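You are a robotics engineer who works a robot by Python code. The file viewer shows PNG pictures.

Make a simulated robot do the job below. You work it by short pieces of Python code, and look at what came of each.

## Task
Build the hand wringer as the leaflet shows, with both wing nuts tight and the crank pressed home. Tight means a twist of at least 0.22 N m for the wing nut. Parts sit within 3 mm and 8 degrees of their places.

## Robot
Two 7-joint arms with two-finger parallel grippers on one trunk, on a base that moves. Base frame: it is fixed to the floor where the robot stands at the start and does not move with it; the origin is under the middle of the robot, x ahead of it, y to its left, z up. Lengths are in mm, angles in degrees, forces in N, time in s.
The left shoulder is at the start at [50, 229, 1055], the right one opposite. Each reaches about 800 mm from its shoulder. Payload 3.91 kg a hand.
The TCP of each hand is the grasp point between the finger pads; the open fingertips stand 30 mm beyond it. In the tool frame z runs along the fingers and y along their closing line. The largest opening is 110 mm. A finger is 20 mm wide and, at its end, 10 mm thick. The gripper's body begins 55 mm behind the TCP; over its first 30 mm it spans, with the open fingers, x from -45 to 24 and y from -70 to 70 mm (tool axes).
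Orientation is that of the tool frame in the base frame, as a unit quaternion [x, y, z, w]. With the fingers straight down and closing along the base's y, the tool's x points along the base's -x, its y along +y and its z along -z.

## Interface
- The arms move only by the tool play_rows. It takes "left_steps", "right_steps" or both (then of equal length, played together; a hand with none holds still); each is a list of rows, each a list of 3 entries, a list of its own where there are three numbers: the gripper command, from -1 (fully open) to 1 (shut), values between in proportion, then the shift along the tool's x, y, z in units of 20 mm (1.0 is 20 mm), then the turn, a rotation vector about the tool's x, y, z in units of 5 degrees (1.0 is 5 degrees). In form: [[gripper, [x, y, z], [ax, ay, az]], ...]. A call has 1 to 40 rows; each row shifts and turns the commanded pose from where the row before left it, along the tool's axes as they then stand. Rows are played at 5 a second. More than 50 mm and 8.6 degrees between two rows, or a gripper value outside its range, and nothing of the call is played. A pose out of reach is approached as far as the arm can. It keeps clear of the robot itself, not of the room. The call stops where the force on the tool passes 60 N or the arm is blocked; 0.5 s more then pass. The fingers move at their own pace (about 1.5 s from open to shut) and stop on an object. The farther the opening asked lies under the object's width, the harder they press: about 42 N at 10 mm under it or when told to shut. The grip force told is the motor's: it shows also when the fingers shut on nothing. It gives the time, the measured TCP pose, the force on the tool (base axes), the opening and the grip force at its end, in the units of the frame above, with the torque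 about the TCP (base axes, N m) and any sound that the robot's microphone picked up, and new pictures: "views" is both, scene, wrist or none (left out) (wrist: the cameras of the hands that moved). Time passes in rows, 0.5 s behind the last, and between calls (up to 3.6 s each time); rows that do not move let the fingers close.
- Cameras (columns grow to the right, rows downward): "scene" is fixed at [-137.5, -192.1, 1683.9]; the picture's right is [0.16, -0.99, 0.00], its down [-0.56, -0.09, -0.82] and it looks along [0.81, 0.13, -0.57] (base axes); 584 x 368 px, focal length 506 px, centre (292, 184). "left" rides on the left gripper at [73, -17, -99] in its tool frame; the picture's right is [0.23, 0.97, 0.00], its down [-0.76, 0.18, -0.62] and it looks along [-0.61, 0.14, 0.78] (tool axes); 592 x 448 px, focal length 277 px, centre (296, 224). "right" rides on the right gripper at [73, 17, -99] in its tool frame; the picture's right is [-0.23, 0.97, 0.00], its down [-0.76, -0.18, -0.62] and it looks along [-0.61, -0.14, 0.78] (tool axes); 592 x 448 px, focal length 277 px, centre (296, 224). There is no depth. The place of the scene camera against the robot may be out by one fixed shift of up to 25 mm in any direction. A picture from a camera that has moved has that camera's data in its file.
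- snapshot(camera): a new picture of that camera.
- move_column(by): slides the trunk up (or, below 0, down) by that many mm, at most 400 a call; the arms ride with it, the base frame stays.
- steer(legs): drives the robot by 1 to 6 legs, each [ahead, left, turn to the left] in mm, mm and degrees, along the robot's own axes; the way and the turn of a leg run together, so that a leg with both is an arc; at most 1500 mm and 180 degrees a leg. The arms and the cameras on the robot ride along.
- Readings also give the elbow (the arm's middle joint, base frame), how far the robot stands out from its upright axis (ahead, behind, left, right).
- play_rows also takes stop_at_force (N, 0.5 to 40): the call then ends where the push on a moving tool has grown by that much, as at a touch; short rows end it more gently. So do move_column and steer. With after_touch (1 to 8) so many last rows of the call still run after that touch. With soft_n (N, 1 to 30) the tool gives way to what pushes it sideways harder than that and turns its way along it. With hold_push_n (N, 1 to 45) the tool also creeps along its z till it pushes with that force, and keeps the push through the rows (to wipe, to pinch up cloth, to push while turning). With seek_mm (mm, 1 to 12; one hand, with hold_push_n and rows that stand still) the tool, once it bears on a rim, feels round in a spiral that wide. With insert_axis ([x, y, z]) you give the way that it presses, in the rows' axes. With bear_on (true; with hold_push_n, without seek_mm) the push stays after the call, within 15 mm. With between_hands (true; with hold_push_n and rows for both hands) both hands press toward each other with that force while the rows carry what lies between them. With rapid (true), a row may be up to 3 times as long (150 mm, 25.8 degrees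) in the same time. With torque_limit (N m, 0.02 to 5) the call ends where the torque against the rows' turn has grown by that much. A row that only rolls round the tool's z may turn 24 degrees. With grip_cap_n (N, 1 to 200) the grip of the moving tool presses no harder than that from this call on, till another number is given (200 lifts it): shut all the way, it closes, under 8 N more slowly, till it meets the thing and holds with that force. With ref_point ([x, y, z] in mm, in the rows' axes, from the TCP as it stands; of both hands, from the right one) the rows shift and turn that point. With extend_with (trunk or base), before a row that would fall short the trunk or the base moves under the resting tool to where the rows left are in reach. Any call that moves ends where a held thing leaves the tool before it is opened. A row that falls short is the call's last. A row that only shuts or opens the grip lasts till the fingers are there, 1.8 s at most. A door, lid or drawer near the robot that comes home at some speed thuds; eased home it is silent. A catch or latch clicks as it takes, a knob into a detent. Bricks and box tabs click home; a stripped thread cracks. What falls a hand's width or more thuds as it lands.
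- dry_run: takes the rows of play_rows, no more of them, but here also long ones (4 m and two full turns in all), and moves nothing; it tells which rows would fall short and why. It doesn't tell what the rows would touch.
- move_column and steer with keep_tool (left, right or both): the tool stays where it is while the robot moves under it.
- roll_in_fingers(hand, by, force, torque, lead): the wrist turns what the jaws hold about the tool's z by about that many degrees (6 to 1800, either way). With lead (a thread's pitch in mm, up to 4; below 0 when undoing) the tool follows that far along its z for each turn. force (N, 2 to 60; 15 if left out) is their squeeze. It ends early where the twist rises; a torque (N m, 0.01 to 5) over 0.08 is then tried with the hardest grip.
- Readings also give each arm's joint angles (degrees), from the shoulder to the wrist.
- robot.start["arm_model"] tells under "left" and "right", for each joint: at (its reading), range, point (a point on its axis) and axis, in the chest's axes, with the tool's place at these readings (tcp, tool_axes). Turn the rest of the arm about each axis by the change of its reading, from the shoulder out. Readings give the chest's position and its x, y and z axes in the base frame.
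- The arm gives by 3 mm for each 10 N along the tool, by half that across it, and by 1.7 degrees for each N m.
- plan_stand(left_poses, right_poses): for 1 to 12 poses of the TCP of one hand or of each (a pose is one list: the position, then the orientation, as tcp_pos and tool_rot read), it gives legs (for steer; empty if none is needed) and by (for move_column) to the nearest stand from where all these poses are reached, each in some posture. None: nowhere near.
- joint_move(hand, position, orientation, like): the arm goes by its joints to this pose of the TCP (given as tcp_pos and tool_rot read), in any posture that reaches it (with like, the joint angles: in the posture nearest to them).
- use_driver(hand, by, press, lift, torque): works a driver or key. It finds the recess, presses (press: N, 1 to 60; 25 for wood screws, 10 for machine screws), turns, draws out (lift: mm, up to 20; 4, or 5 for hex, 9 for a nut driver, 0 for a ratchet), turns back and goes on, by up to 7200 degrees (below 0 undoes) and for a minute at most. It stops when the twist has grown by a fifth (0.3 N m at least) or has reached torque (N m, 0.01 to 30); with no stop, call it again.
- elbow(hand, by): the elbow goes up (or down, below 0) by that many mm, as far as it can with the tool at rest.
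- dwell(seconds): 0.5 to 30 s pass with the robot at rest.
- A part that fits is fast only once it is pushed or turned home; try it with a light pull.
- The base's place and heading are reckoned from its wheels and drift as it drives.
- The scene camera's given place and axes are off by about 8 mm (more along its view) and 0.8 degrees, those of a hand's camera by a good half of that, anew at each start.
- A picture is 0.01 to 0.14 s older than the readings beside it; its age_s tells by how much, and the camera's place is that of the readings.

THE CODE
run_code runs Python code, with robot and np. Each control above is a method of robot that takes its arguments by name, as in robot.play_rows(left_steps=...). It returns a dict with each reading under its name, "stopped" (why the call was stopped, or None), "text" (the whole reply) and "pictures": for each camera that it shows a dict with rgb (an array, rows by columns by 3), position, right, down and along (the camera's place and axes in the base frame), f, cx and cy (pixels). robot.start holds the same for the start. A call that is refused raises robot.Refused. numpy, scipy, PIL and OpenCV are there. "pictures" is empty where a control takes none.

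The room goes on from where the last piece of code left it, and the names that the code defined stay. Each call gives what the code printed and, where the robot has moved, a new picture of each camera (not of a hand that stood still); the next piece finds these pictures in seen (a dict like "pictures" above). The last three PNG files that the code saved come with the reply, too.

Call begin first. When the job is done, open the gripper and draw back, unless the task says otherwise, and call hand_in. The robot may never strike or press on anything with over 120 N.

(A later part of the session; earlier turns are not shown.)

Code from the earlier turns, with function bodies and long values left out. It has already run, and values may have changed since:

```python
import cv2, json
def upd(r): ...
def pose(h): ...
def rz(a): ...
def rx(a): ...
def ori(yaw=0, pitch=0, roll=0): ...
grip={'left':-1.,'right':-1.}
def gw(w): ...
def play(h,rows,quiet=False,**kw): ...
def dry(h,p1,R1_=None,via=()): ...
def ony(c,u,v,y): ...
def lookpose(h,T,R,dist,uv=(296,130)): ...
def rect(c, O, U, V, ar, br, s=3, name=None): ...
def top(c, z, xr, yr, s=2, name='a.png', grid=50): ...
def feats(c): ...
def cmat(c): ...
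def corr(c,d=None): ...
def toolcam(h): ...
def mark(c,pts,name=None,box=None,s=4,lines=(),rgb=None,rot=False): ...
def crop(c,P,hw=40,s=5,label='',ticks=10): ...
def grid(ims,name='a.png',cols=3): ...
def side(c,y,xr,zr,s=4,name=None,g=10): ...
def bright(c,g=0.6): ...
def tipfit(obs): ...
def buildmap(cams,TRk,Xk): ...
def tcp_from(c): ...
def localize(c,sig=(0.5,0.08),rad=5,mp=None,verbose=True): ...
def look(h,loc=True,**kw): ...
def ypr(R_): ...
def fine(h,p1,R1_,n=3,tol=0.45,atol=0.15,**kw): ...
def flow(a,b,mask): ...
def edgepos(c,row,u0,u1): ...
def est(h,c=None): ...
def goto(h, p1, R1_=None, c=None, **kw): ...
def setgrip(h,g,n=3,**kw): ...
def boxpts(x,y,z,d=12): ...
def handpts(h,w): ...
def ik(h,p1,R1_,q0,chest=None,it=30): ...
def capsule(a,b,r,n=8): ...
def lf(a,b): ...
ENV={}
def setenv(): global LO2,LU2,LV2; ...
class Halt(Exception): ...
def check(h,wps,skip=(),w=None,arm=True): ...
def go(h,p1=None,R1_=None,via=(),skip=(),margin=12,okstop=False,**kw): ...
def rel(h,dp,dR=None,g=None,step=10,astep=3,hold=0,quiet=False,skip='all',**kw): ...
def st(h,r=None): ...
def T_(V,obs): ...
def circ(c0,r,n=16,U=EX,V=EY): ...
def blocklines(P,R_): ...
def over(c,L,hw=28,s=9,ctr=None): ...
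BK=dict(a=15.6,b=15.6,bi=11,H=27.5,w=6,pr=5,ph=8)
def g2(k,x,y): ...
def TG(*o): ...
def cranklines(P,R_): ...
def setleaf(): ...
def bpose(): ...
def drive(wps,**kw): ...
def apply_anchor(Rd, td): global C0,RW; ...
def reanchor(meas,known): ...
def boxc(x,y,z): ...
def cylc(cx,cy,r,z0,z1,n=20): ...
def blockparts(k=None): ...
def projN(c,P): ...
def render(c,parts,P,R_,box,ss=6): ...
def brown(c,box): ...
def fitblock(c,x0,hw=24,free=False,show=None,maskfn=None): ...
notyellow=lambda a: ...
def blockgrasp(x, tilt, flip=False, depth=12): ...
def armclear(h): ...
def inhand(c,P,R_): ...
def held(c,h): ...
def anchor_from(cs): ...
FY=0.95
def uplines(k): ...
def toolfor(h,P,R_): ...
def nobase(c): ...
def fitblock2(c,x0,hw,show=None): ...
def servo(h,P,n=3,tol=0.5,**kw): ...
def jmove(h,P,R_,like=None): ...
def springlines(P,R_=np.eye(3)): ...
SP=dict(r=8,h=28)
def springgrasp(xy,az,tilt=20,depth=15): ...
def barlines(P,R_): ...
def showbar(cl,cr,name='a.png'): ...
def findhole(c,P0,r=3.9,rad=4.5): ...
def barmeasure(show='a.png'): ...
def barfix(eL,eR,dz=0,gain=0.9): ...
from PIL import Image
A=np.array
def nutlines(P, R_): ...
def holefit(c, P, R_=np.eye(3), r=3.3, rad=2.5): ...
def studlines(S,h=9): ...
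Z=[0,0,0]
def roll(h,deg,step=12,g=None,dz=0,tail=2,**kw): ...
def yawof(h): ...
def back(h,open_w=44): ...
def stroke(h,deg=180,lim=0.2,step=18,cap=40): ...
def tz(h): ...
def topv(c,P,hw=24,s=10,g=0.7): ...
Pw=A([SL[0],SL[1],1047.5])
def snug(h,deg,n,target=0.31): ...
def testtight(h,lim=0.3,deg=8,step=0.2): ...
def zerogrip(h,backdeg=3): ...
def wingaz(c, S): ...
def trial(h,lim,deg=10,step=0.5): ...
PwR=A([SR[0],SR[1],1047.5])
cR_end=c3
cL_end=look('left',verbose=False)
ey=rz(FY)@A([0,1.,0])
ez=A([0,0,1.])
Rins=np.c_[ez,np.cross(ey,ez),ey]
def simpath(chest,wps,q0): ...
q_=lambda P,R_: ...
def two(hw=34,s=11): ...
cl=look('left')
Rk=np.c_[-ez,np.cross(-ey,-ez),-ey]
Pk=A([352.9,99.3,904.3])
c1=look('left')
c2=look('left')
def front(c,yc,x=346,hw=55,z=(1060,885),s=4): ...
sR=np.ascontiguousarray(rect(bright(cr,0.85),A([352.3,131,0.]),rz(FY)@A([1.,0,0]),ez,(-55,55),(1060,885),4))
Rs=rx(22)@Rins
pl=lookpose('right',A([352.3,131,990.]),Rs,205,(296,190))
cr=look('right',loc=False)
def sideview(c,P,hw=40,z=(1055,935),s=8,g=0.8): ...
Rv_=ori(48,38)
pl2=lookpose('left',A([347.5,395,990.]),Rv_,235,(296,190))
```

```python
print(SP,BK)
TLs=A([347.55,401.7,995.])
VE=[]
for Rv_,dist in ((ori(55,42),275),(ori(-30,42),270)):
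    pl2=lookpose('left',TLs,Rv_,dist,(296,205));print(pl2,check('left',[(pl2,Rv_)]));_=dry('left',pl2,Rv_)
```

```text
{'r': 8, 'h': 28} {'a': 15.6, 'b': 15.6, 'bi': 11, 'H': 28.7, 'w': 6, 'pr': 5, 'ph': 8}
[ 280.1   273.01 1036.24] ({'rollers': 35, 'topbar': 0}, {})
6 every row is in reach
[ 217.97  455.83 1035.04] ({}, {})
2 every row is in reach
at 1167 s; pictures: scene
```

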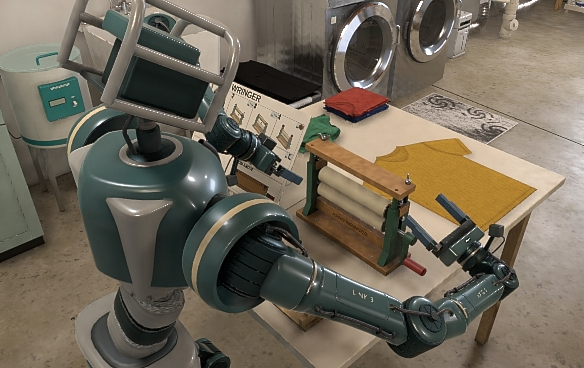

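```python
setgrip('left',gw(4),1,quiet=True)
for Rv_,dist,uv in ((ori(-18,42),250,(165,175)),(ori(22,42),265,(455,200))):
    pl2=lookpose('left',TLs,Rv_,dist,uv);print(pl2)
    go('left',pl2,Rv_,hold=2,margin=20);VE.append(look('left'));print(VE[-1]['position'])
def facing(c,P,hw=36,z=(1050,945),s=7,g=0.7,lines=True):
    d=A(P)-c['position'];d[2]=0;d/=np.linalg.norm(d);U_=np.cross(d,ez)
    im=np.ascontiguousarray(rect(bright(c,g),A([P[0],P[1],0.]),U_,ez,(-hw,hw),z,s))
    for a in range(-hw+1,hw+1,5): cv2.line(im,((a+hw)*s,0),((a+hw)*s,14 if a%10==0 else 7),(255,0,255),1)
    if lines:
        for a in(-8,8): cv2.line(im,((a+hw)*s,(z[0]-1014)*s),((a+hw)*s,(z[0]-985)*s),(0,255,255),1)
    cv2.putText(im,'right=%s'%U_[:2].round(2),(5,im.shape[0]-8),0,0.5,(255,0,255),1)
    return im
grid([facing(c,TLs) for c in VE],'fin4.png',2)
```

```text
[ 273.22  525.76 1031.37]
 clearance {'leaflet': 50, 'topbar': 57} arm {}
left pos [ 274.7  528.7 1029.6] ypr [-18.   42.1  -0.3] F [0.4 0.2 0.6] T [ 0.02 -0.04  0.01] w 4.3 gf 0.1 q [ 120.   70. -121.  129. -115.   50. -130.]
loc n 42 inl 30 d [ 0.65  0.44 -0.3   0.08 -0.    0.05] sd [0.21 0.21 0.22 0.04 0.06 0.04]
[ 151.22  551.73 1051.99]
[ 327.85  242.78 1049.44]
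 clearance {'leaflet': 45, 'upR': 56, 'upL': 1, 'rollers': 41, 'topbar': 0, 'nuts': 21} arm {}
Traceback (most recent call last):
  File "code202", line 4, in <module>
    go('left',pl2,Rv_,hold=2,margin=20);VE.append(look('left'));print(VE[-1]['position'])
    ~~^^^^^^^^^^^^^^^^^^^^^^^^^^^^^^^^^
  File "code49", line 72, in go
    if any(v<(margin if k!='other' else 25) for k,v in a.items()) or any(v<12 for v in b.values()): raise Halt(f'too near {a} arm {b}')
                                                                                                    ^^^^^^^^^^^^^^^^^^^^^^^^^^^^^^^^^^^
Halt: too near {'leaflet': 45, 'upR': 56, 'upL': 1, 'rollers': 41, 'topbar': 0, 'nuts': 21} arm {}
at 1171 s; pictures: scene, left
```

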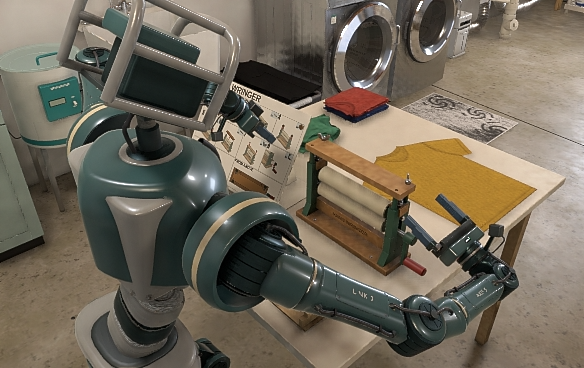

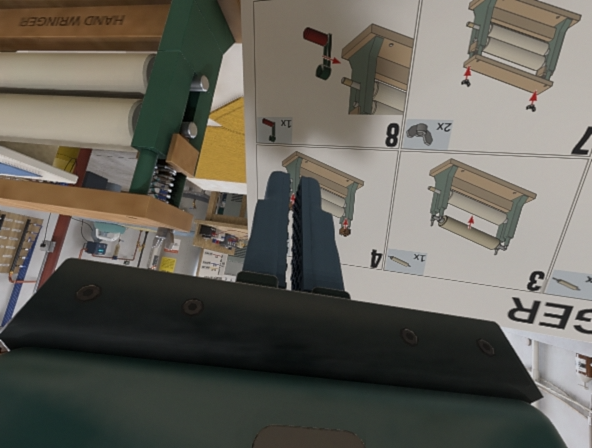

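```python
def facing(c,P,hw=36,z=(1050,945),s=7,g=0.7,lines=True):
    d=A(P)-c['position'];d[2]=0;d/=np.linalg.norm(d);U_=np.cross(d,ez)
    im=np.ascontiguousarray(rect(bright(c,g),A([P[0],P[1],0.]),U_,ez,(-hw,hw),z,s))
    for a in range(-hw+1,hw+1,5): cv2.line(im,((a+hw)*s,0),((a+hw)*s,14 if a%10==0 else 7),(255,0,255),1)
    if lines:
        for a in(-8,8): cv2.line(im,((a+hw)*s,(z[0]-1014)*s),((a+hw)*s,(z[0]-985)*s),(0,255,255),1)
    cv2.putText(im,'right=%s'%U_[:2].round(2),(5,im.shape[0]-8),0,0.5,(255,0,255),1)
    return im
go('left',A([262,262,1030.]),ori(18,42),via=[(A([235,400,1030.]),ori(0,42))],hold=2,margin=20);VE.append(look('left'));print(VE[-1]['position'])
TRs=A([352.3,131,995.])
grid([facing(VE[0],TLs),facing(VE[1],TLs),facing(VE[1],TRs),facing(cr,TRs)],'fin4.png',2)
```

```text
clearance {'leaflet': 54, 'upL': 51, 'rollers': 56, 'topbar': 27} arm {}
left pos [ 261.5  255.8 1027.3] ypr [18.1 42.2  0.2] F [0.2 0.2 0.5] T [-0.01  0.02  0.  ] w 4.3 gf 0.1 q [ 109.    1. -105.  104. -112.   92.  -60.]
loc n 21 inl 13 d [ 0.05  0.11  0.38  0.07 -0.01  0.01] sd [0.38 0.42 0.4  0.06 0.07 0.06]
[ 146.57  202.42 1048.96]
at 1174 s; pictures: scene, left, fin4.png
```

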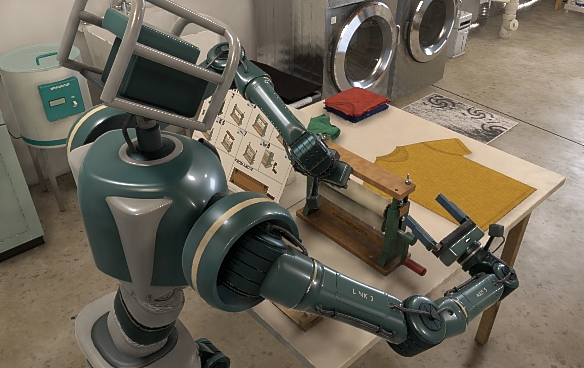

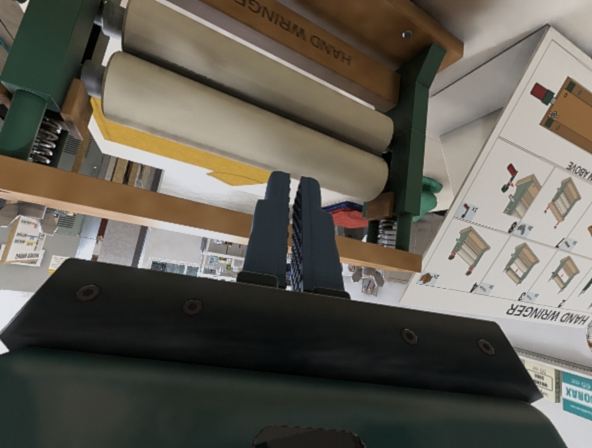

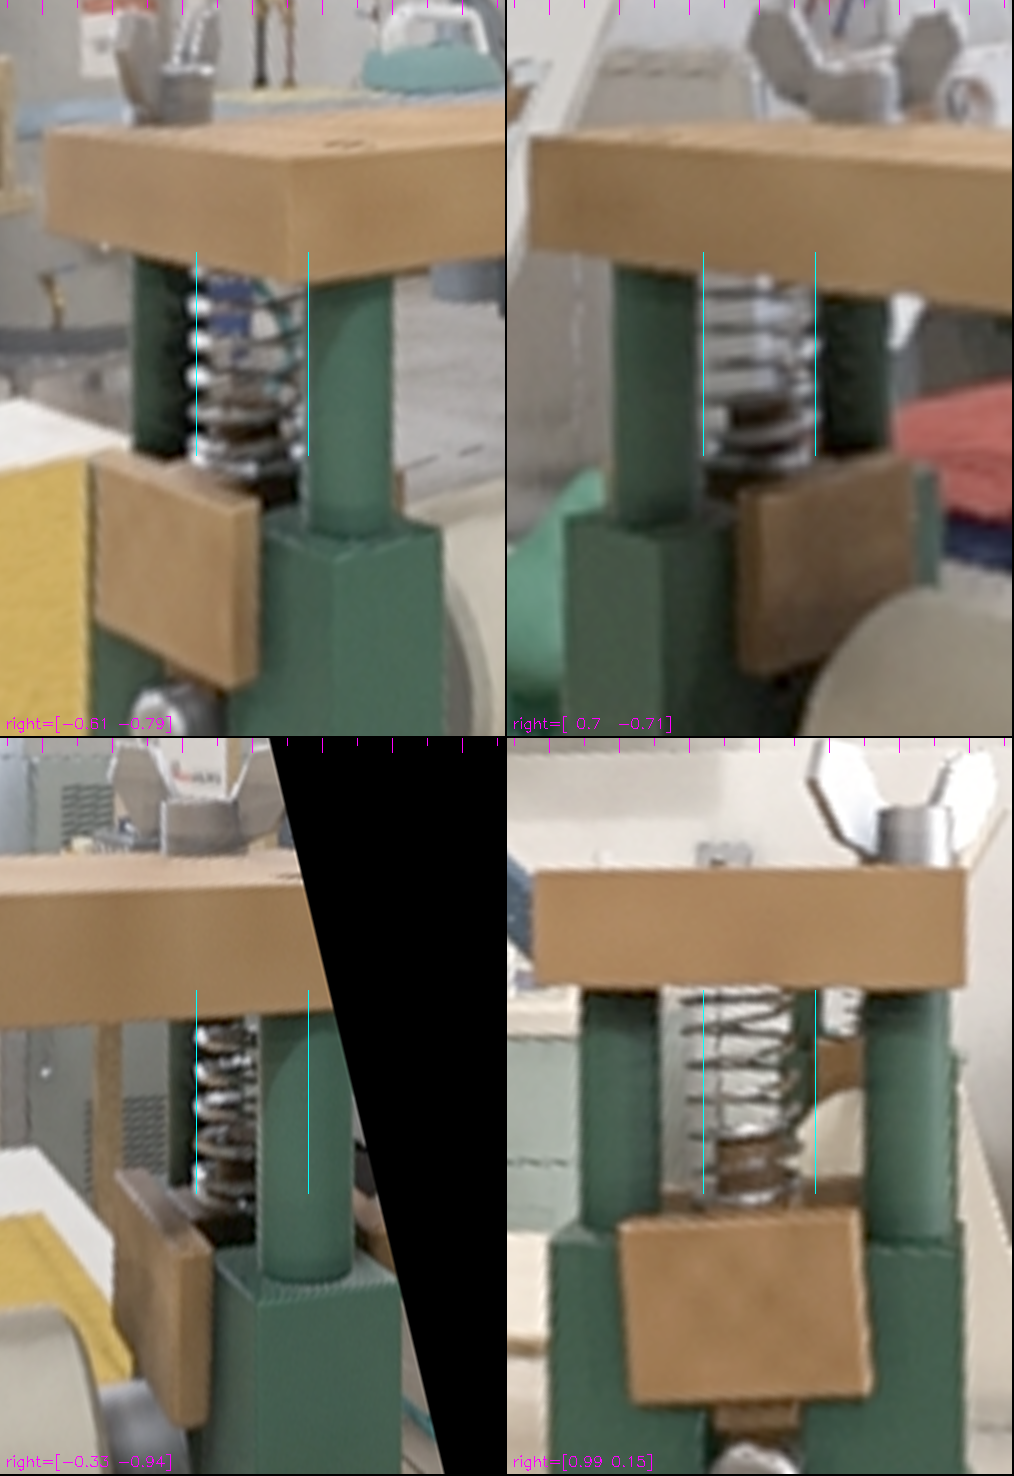

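```python
go('left',A([205,140,1015.]),ori(-10,45),g=gw(105),via=[(A([215,230,1025.]),ori(5,44))],hold=2,margin=20)
cl=look('left');clA=cl
Pb=A([352.9,115.4,972.5])
go('right',Pb-ey*45,Rins,g=gw(46),via=[(A([356,45,980.]),rx(8)@Rins)],step=10,hold=3,margin=10)
cr=look('right',loc=False);cl=look('left')
def blk(c): return crop(bright(c,0.8),(292,178),46,7)
grid([blk(cr),front(cl,120,hw=50,z=(1040,900),s=4.6)],'fin5.png',2);print(cr['tcpv'])
```

```text
clearance {'rollers': 56, 'topbar': 31} arm {}
left pos [ 206.9  142.2 1014.1] ypr [-10.3  44.7   0. ] F [-0.1  0.2  0.3] T [-0.03  0.02 -0.01] w 104.7 gf 0.2 q [ 108.  -11. -104.  104. -120.   81.  -69.]
loc n 26 inl 15 d [ 0.1  -0.16 -0.23  0.03  0.02  0.03] sd [0.42 0.43 0.4  0.04 0.04 0.04]
 clearance {'upR': 32, 'rollers': 58, 'topbar': 40, 'nuts': 52} arm {}
right pos [355.9  70.7 973.4] ypr [ 114.7  -89.4 -156.2] F [-0.1 -0.5  0.1] T [-0.04 -0.01 -0.01] w 45.8 gf 0.2 q [ 52.  44. -56.  59. -24.  82. -99.]
loc n 24 inl 15 d [ 0.07 -0.12 -0.12  0.03  0.03  0.02] sd [0.43 0.44 0.41 0.04 0.04 0.04]
[355.97  71.1  972.27]
at 1177 s; pictures: scene, right, left, fin5.png
```

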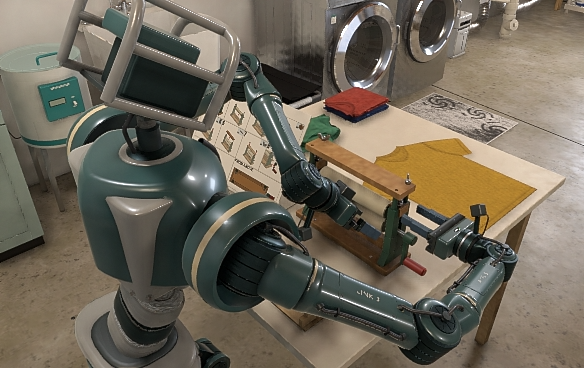

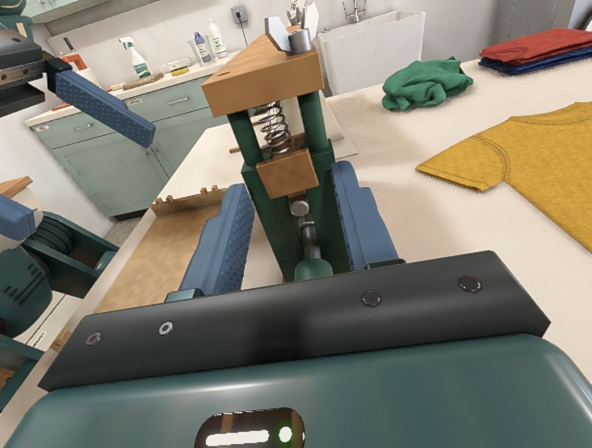

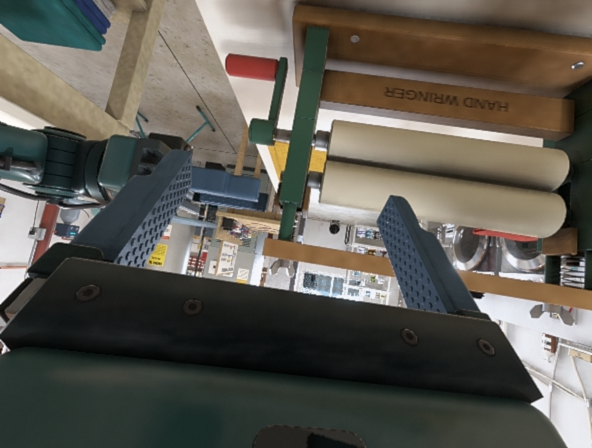

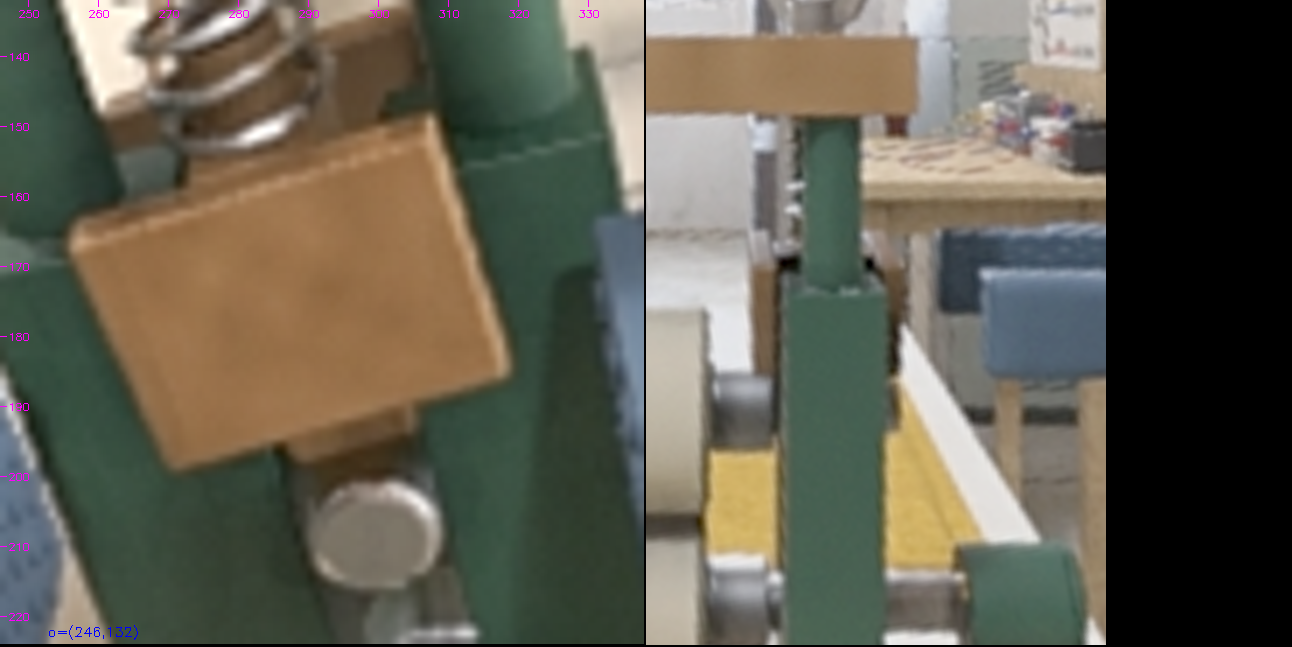

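```python
def flange(c,pts,Y=115.4):
    Q=np.array([ony(c,u,v,Y) for u,v in pts]);m=Q.mean(0);d=(Q[1]-Q[0])+(Q[2]-Q[3])
    print('flange centre',m,'tilt %.1f'%np.degrees(np.arctan2(d[2],d[0])),'size',np.linalg.norm(Q[1]-Q[0]).round(1),np.linalg.norm(Q[2]-Q[1]).round(1),'in tool',c['Rv'].T@(m-c['tcpv']));return m
m=flange(cr,[(256.5,166.8),(308.5,150.0),(318.8,185.5),(271,199.3)])
e=cr['Rv'].T@(m-cr['tcpv'])
go('right',pose('right')[0]+Rins@A([e[0],e[1]*0.85,14.0]),Rins,step=3,hold=3,skip='all',stop_at_force=4,okstop=True)
cr=look('right',loc=False);cl=look('left')
grid([crop(bright(cr,0.8),(292,190),56,6),front(cl,120,x=335,hw=35,z=(1015,930),s=8)],'fin5.png',2);print(cr['tcpv'])
```

```text
flange centre [353.21 115.4  972.55] tilt 5.7 size 31.7 23.7 in tool [-0.15 -2.01 44.34]
right pos [354.2  85.  973. ] ypr [-70.4 -89.4  18.6] F [-0.3 -0.2  0.1] T [-0.02 -0.02  0.02] w 45.8 gf 0.0 q [ 52.  44. -56.  62. -25.  78. -98.]
loc n 19 inl 14 d [ 0.05 -0.08 -0.1   0.03  0.03  0.01] sd [0.42 0.42 0.4  0.04 0.05 0.04]
[353.86  85.42 974.23]
at 1179 s; pictures: scene, right, fin5.png
```

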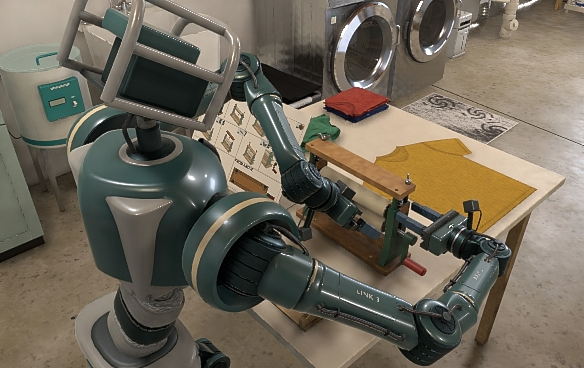

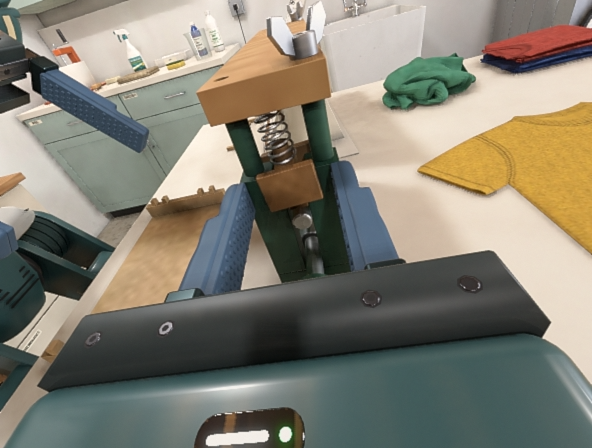

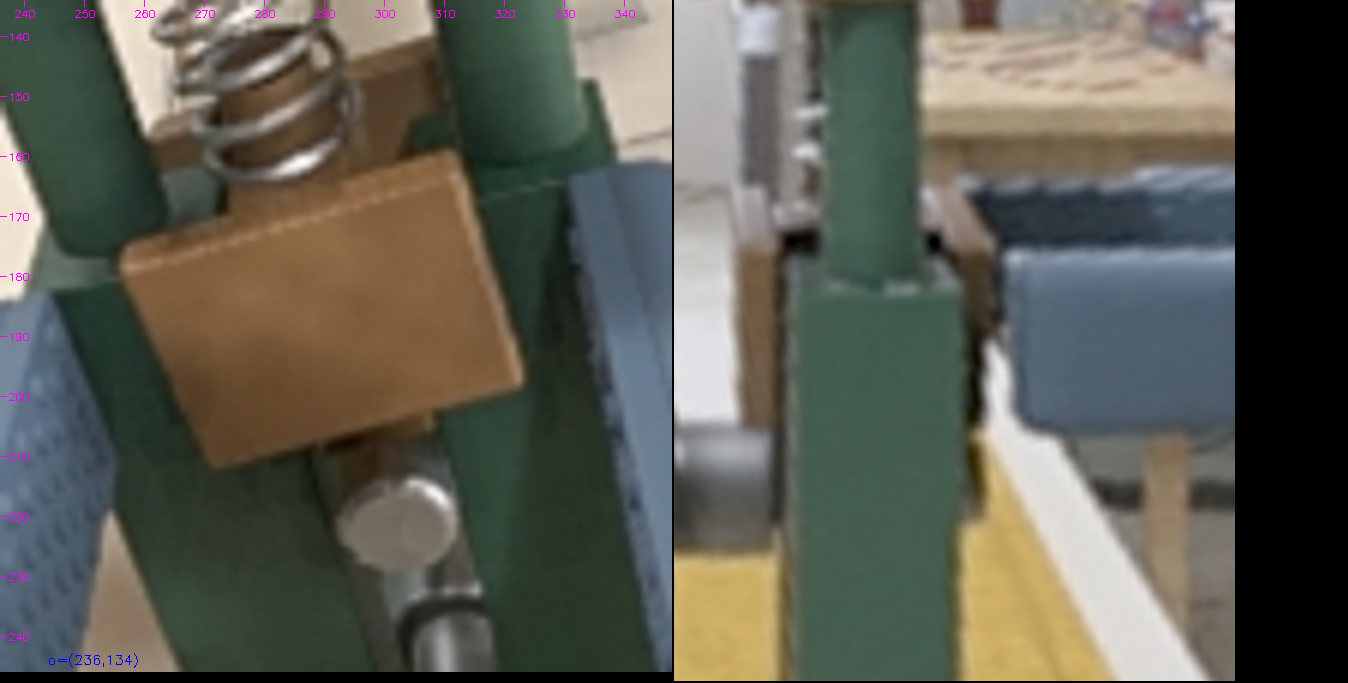

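```python
m=flange(cr,[(256.6,179),(311.5,162.6),(323,197.5),(271.7,211.5)])
e=cr['Rv'].T@(m-cr['tcpv'])
r=go('right',pose('right')[0]+Rins@A([0,e[1]*0.8,5.2]),Rins,step=1.0,hold=3,skip='all',stop_at_force=3,okstop=True)
cr=look('right',loc=False);cl=look('left')
grid([crop(bright(cr,0.8),(292,190),56,6),front(cl,120,x=335,hw=35,z=(1015,930),s=8)],'fin5.png',2);print(cr['tcpv'])
```

```text
flange centre [352.76 115.4  973.7 ] tilt 5.5 size 30.9 22.8 in tool [-0.25 -0.66 30.  ]
right pos [353.3  92.3 973.6] ypr [-115.5  -89.8  -26.4] F [ 0.4 -0.6  1.2] T [ 0.02  0.01 -0.01] w 45.8 gf 0.2 q [ 51.  44. -56.  62. -25.  78. -98.]
loc n 23 inl 17 d [-0.01 -0.03 -0.23  0.01  0.03  0.04] sd [0.43 0.43 0.4  0.04 0.04 0.04]
[353.98  90.83 973.58]
at 1182 s; pictures: scene, right, fin5.png
```

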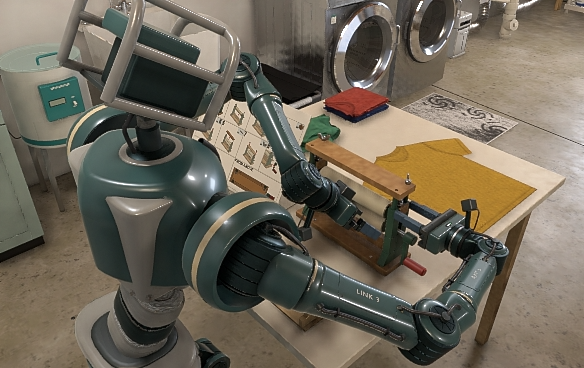

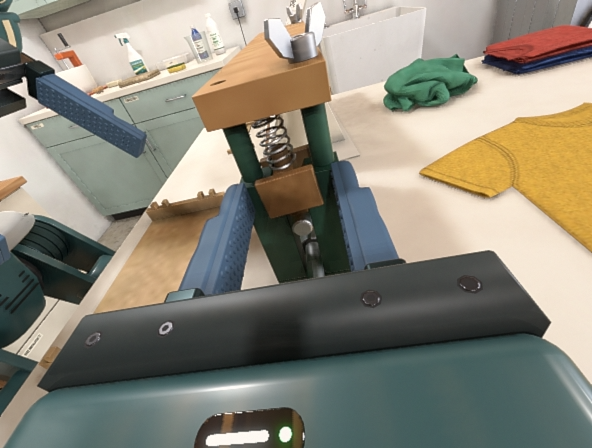

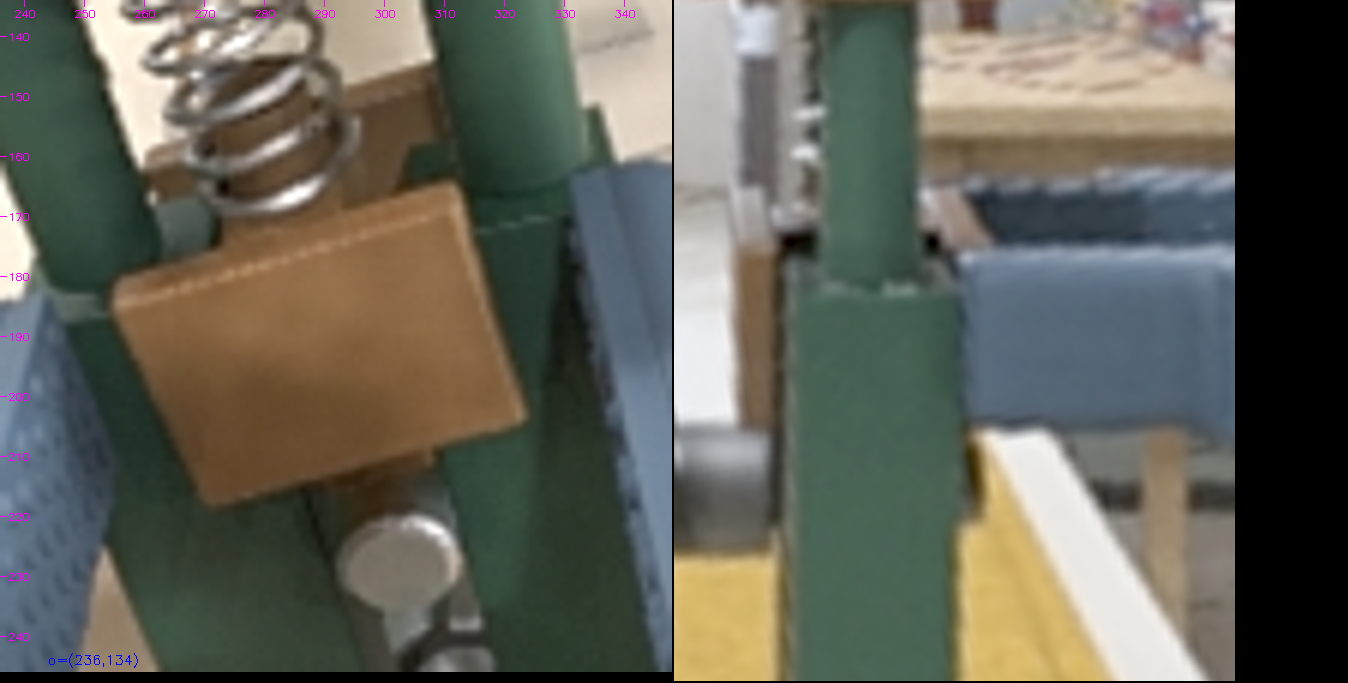

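```python
m=flange(cr,[(255.3,184.8),(312,167.3),(323.7,203.6),(271,218.3)])
setgrip('right',gw(38),2)
r=setgrip('right',gw(18),8,grip_cap_n=6)
cr=look('right',loc=False)
grid([crop(bright(cr,0.8),(286,165),70,6)],'fin5.png',2)
```

```text
flange centre [352.78 115.4  972.84] tilt 5.7 size 31.2 23.3 in tool [-0.66 -0.83 24.58]
right pos [353.3  92.3 973.4] ypr [ 46.  -89.7 135.2] F [ 0.  -0.2  0.1] T [0.04 0.   0.03] w 37.4 gf 0.0 q [ 51.  44. -56.  62. -24.  78. -98.]
right pos [353.2  92.4 973.5] ypr [ 46.  -89.7 135.2] F [0.2 0.8 0.2] T [-0.02 -0.01 -0.02] w 31.2 gf 5.2 q [ 51.  44. -56.  62. -24.  78. -98.]
at 1185 s; pictures: scene, right, fin5.png
```

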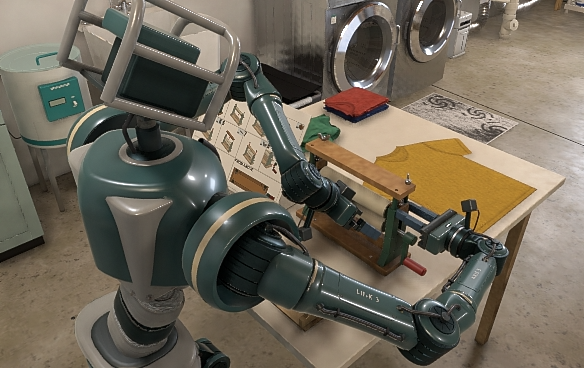

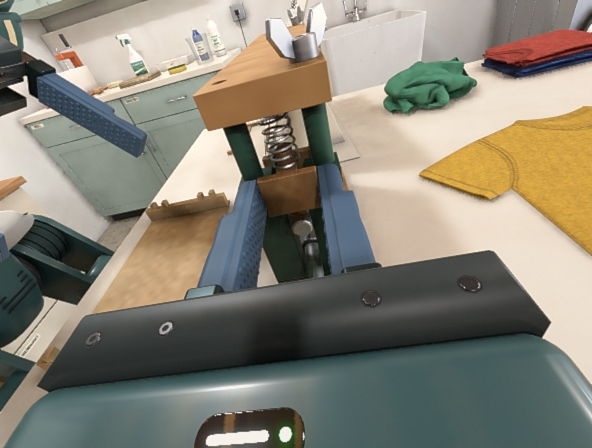

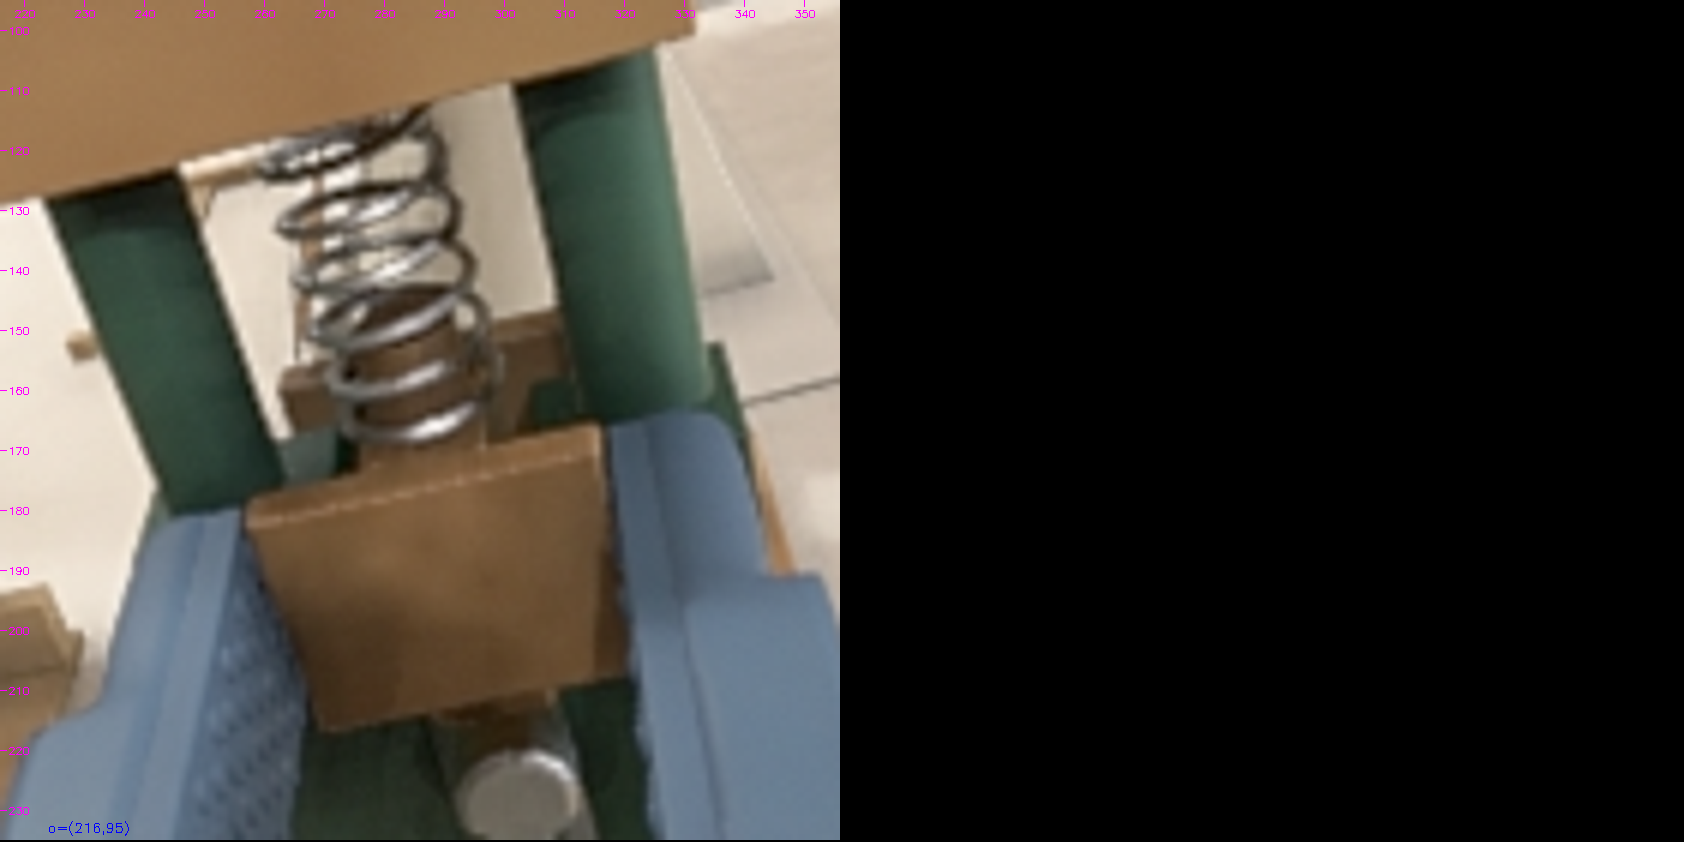

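```python
play('right',[[gw(w),Z,Z] for w in (28,30,32,34,36,39,42,44,44)]);grip['right']=gw(44)
c1=look('right',loc=False)
upd(robot.dwell(seconds=5))
c2=look('right',loc=False)
grid([crop(bright(c,0.8),(286,165),70,5) for c in (c1,c2)],'fin6.png',2)
```

```text
right pos [353.2  92.4 973.4] ypr [ 50.4 -89.7 139.7] F [-0.2  0.2  0.3] T [ 0.01 -0.   -0.01] w 43.5 gf 0.0 q [ 51.  44. -56.  62. -24.  78. -98.]
at 1193 s; pictures: scene, right, fin6.png
```

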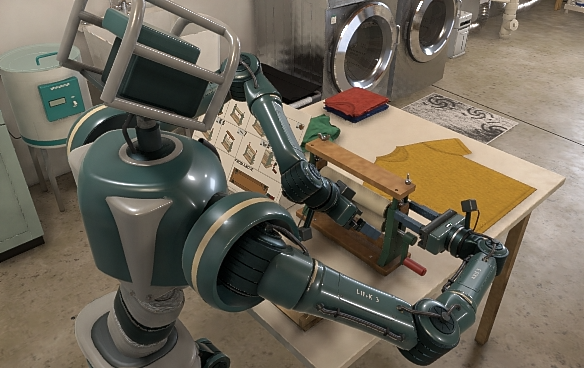

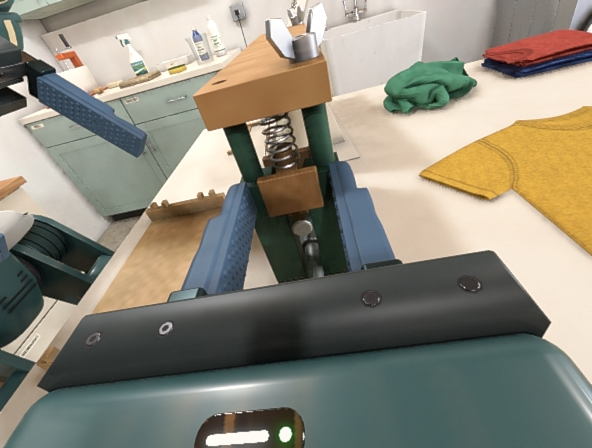

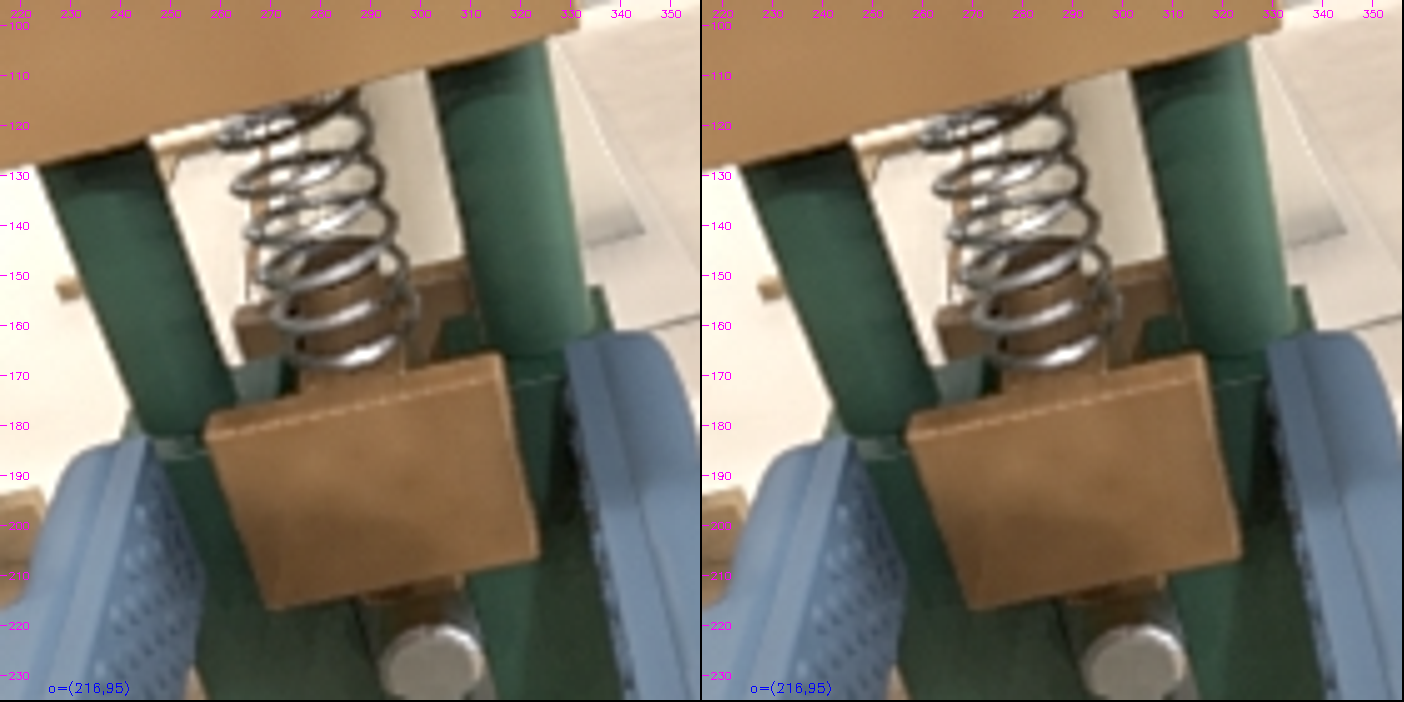

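```python
rel('right',-ey*40,step=6,hold=1)
Rs=rx(22)@Rins
go('right',A([358,42,992.]),Rs,g=gw(108),hold=3,grip_cap_n=200)
c1=look('right',loc=False)
upd(robot.dwell(seconds=25))
c2=look('right',loc=False)
grid([sideview(c1,(352.3,131),s=7),sideview(c2,(352.3,131),s=7)],'fin7.png',2)
```

```text
right pos [351.6  50.8 973.9] ypr [ 37.9 -89.8 127.1] F [-1.5  0.2 -0.8] T [ 0.01 -0.   -0.01] w 43.5 gf 0.0 q [ 52.  46. -54.  57. -24.  85. -99.]
 clearance {'upR': 49, 'topbar': 47, 'nuts': 53, 'table': 59} arm {}
right pos [359.2  42.7 989.8] ypr [ 90.5 -67.9 179.8] F [0.8 0.1 0.2] T [0.02 0.03 0.  ] w 108.3 gf 0.1 q [  48.   37.  -47.   45.  -11.   95. -102.]
at 1222 s; pictures: scene, right, fin7.png
```

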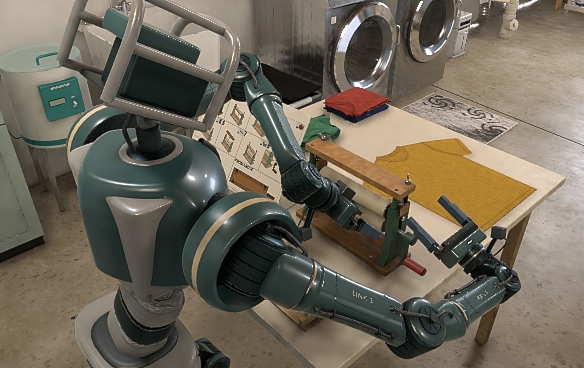

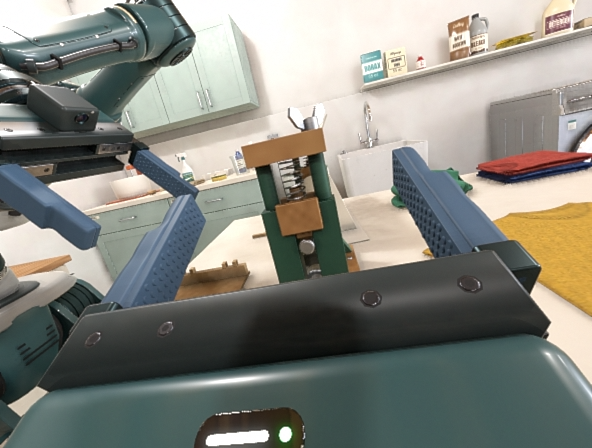

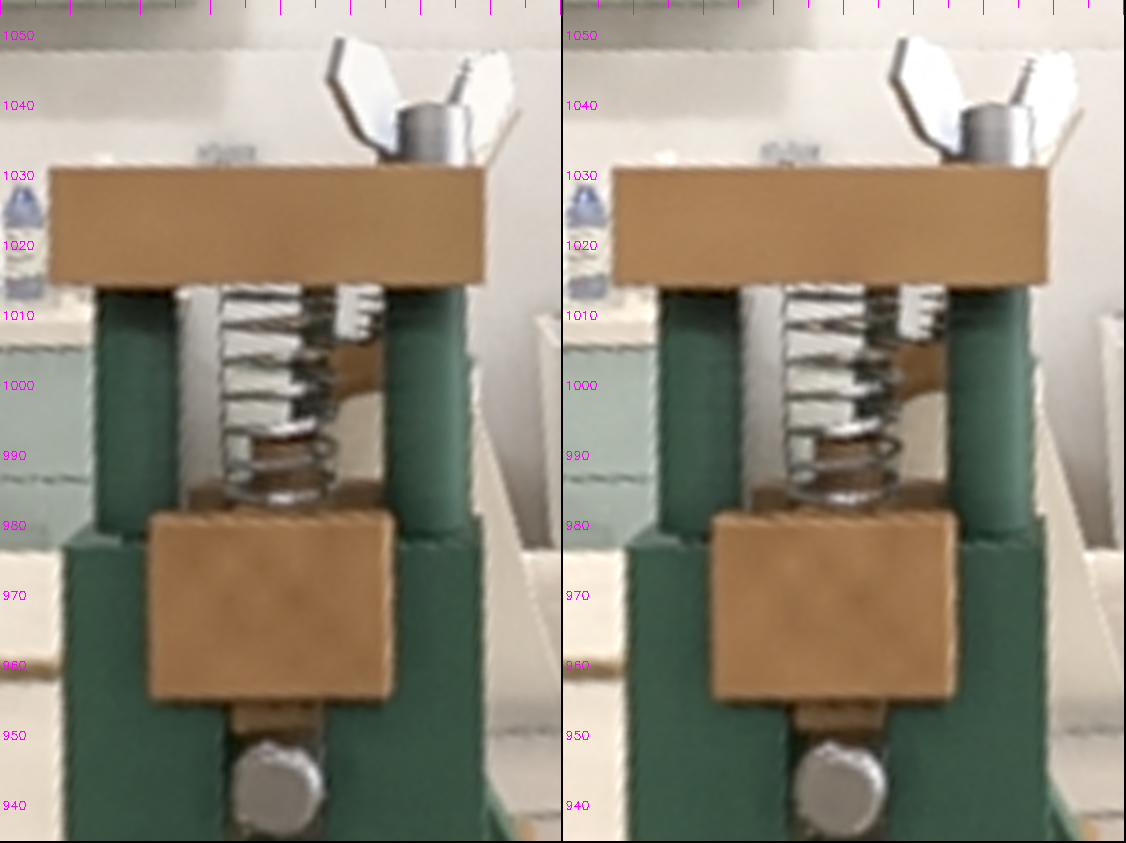

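```python
go('right',A([200,-90,1020.]),ori(-90),via=[(A([330,-20,1010.]),Rins),(A([270,-70,1010.]),rx(45)@ori(-90))])
go('left',A([200,230,1100.]),ori(0,15))
go('left',A([325,266,1125.]),ori(0,0),hold=2)
c=look('left')
grid([topv(cL_end,Pw,s=8),topv(c,Pw,s=8),topv(cR_end,PwR,s=8),topv(c,PwR,s=8)],'fin8.png',2)
_=top(bright(c,0.85),1030,(290,410),(30,450),s=3,name='fin9.png',grid=0)
```

```text
right pos [ 200.4  -89.7 1020.4] ypr [-89.9   0.1   0.1] F [ 0.4 -0.8  0.1] T [-0.   -0.03  0.  ] w 108.3 gf 0.2 q [ 72.  79. -60. 114. -88. 102. -54.]
left pos [ 195.9  230.  1102.2] ypr [ 0.3 14.9  0. ] F [-0.7 -0.2 -0.3] T [-0.02 -0.01  0.03] w 104.7 gf 0.0 q [111.   6. -87. 101. -83.  92. -86.]
left pos [ 325.6  264.2 1124. ] ypr [0.1 0.1 0.3] F [-0.5 -0.4 -0.3] T [-0.01  0.   -0.02] w 104.7 gf 0.1 q [ 107.    2.  -87.   60.  -77.  102. -121.]
loc n 173 inl 129 d [-0.04  0.65 -1.09  0.01  0.06 -0.14] sd [0.19 0.18 0.16 0.02 0.02 0.02]
at 1230 s; pictures: scene, right, left, fin8.png, fin9.png
```

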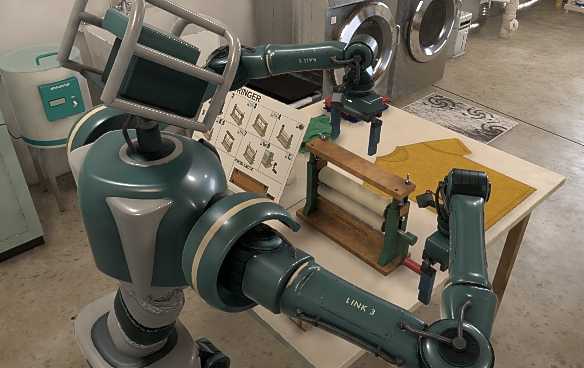

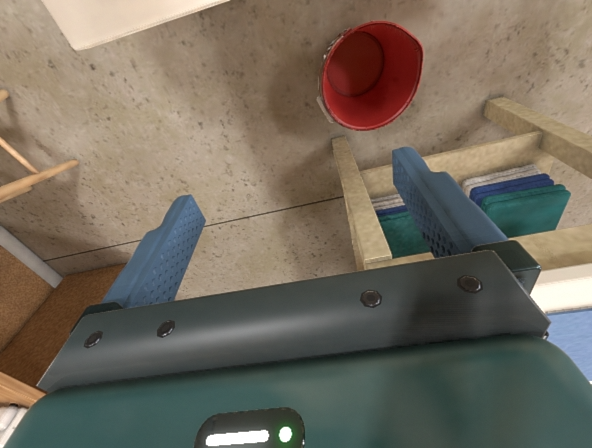

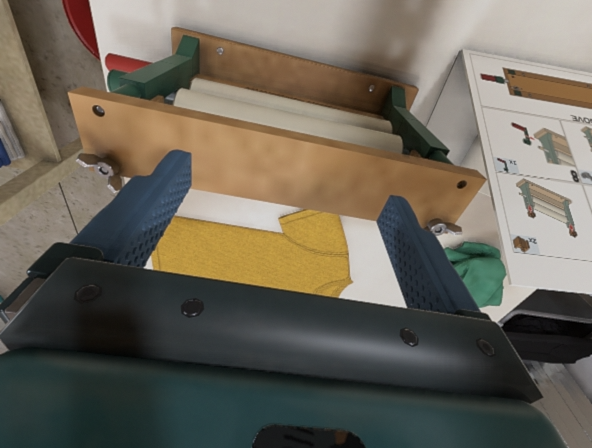

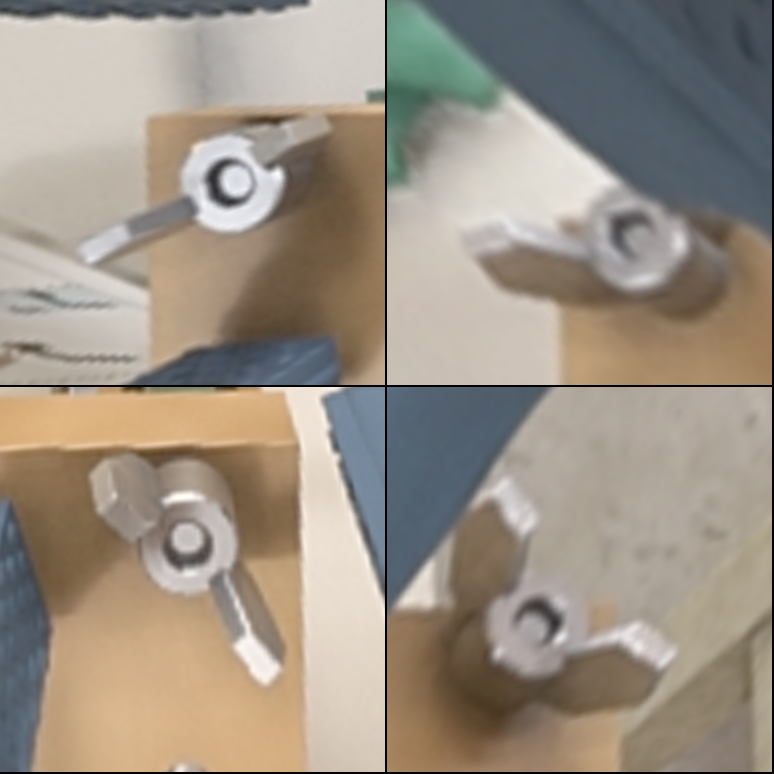

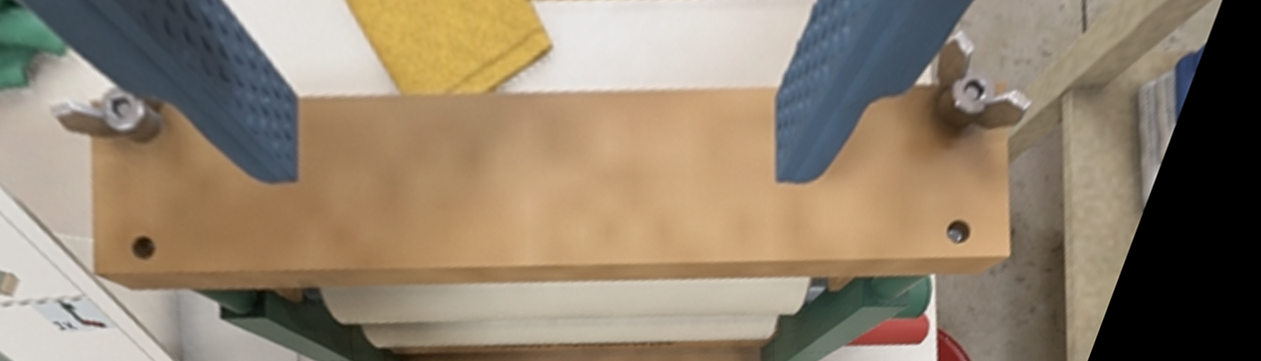

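```python
go('left',A([110,600,1080.]),ori(20),via=[(A([220,380,1135.]),ori(5))],g=-1)
go('right',A([90,-110,1040.]),ori(-60),g=-1)
r=upd(robot.move_column(by=90));print(r['stopped'])
bx,by,bh=bpose()
try: drive([(bx-120,by+130,None)])
except Halt as e: print(str(e)[-300:])
r=upd(robot.dwell(seconds=3));print(r['text'])
s1=robot.snapshot(camera='scene')['pictures']['scene']['rgb'];s0=robot.start['pictures']['scene']['rgb']
Image.fromarray(np.vstack([s0,s1])).resize((1168,1472),Image.LANCZOS).save('final.png')
```

```text
left pos [ 111.2  602.9 1079. ] ypr [20.   0.  -0.2] F [-0.1  0.8  0.1] T [ 0.02 -0.01 -0.02] w 109.3 gf 0.1 q [ 105.   81.  -81.  131.  -72.  106. -109.]
right pos [  88.8 -108.2 1042.2] ypr [-60.  -0.   0.] F [-0.4 -0.7 -0.2] T [ 0.03  0.04 -0.02] w 108.3 gf 0.0 q [ 75. 102. -60. 133. -77.  99. -86.]
None
drive [-303.4  413.1    1.3] None [351.0, 295.0, 596.0, 600.0] 1238.7
clock: 1241.7
left_tcp_pos: [948.7, 419.9, 1169.1]
left_tool_rot: [0.158, 0.987, -0.001, 0.001]
left_force: [0.1, -0.2, 0.7]
left_mean force: [0.06, 0.06, 0.14]
left_ft_torque: [0.01, -0.01, 0.01]
left_width: 109.3
left_finger_force: 0.0
left_joint angles: [106.3, 81.2, -82.2, 131.0, -71.9, 106.0, -108.7]
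left_elbow: [925.1, 709.1, 1270.3]
right_tcp_pos: [492.0, -125.5, 1132.8]
right_tool_rot: [0.753, 0.658, 0.001, -0.002]
right_force: [-0.1, 1.0, 0.0]
right_mean force: [-0.04, -0.09, 0.0]
right_ft_torque: [-0.01, -0.01, -0.01]
right_width: 108.3
right_finger_force: 0.1
right_joint angles: [77.7, 101.8, -62.2, 132.5, -77.4, 99.8, -86.7]
right_elbow: [200.7, -81.9, 1267.6]
trunk travel left (down, up): [-469.0, 34.0]
robot x, y, heading: [517.3, 347.9, -36.8]
stands out: [351.0, 295.0, 595.0, 601.0]
chest position: [514.6, 348.0, 1248.7]
chest axes: [[0.7996, -0.6005, 0.0], [0.6005, 0.7996, 0.0], [0.0, 0.0, 1.0]]
stops so far: 3, the hardest at 63 N
at 1242 s; pictures: scene, right, left, final.png
```

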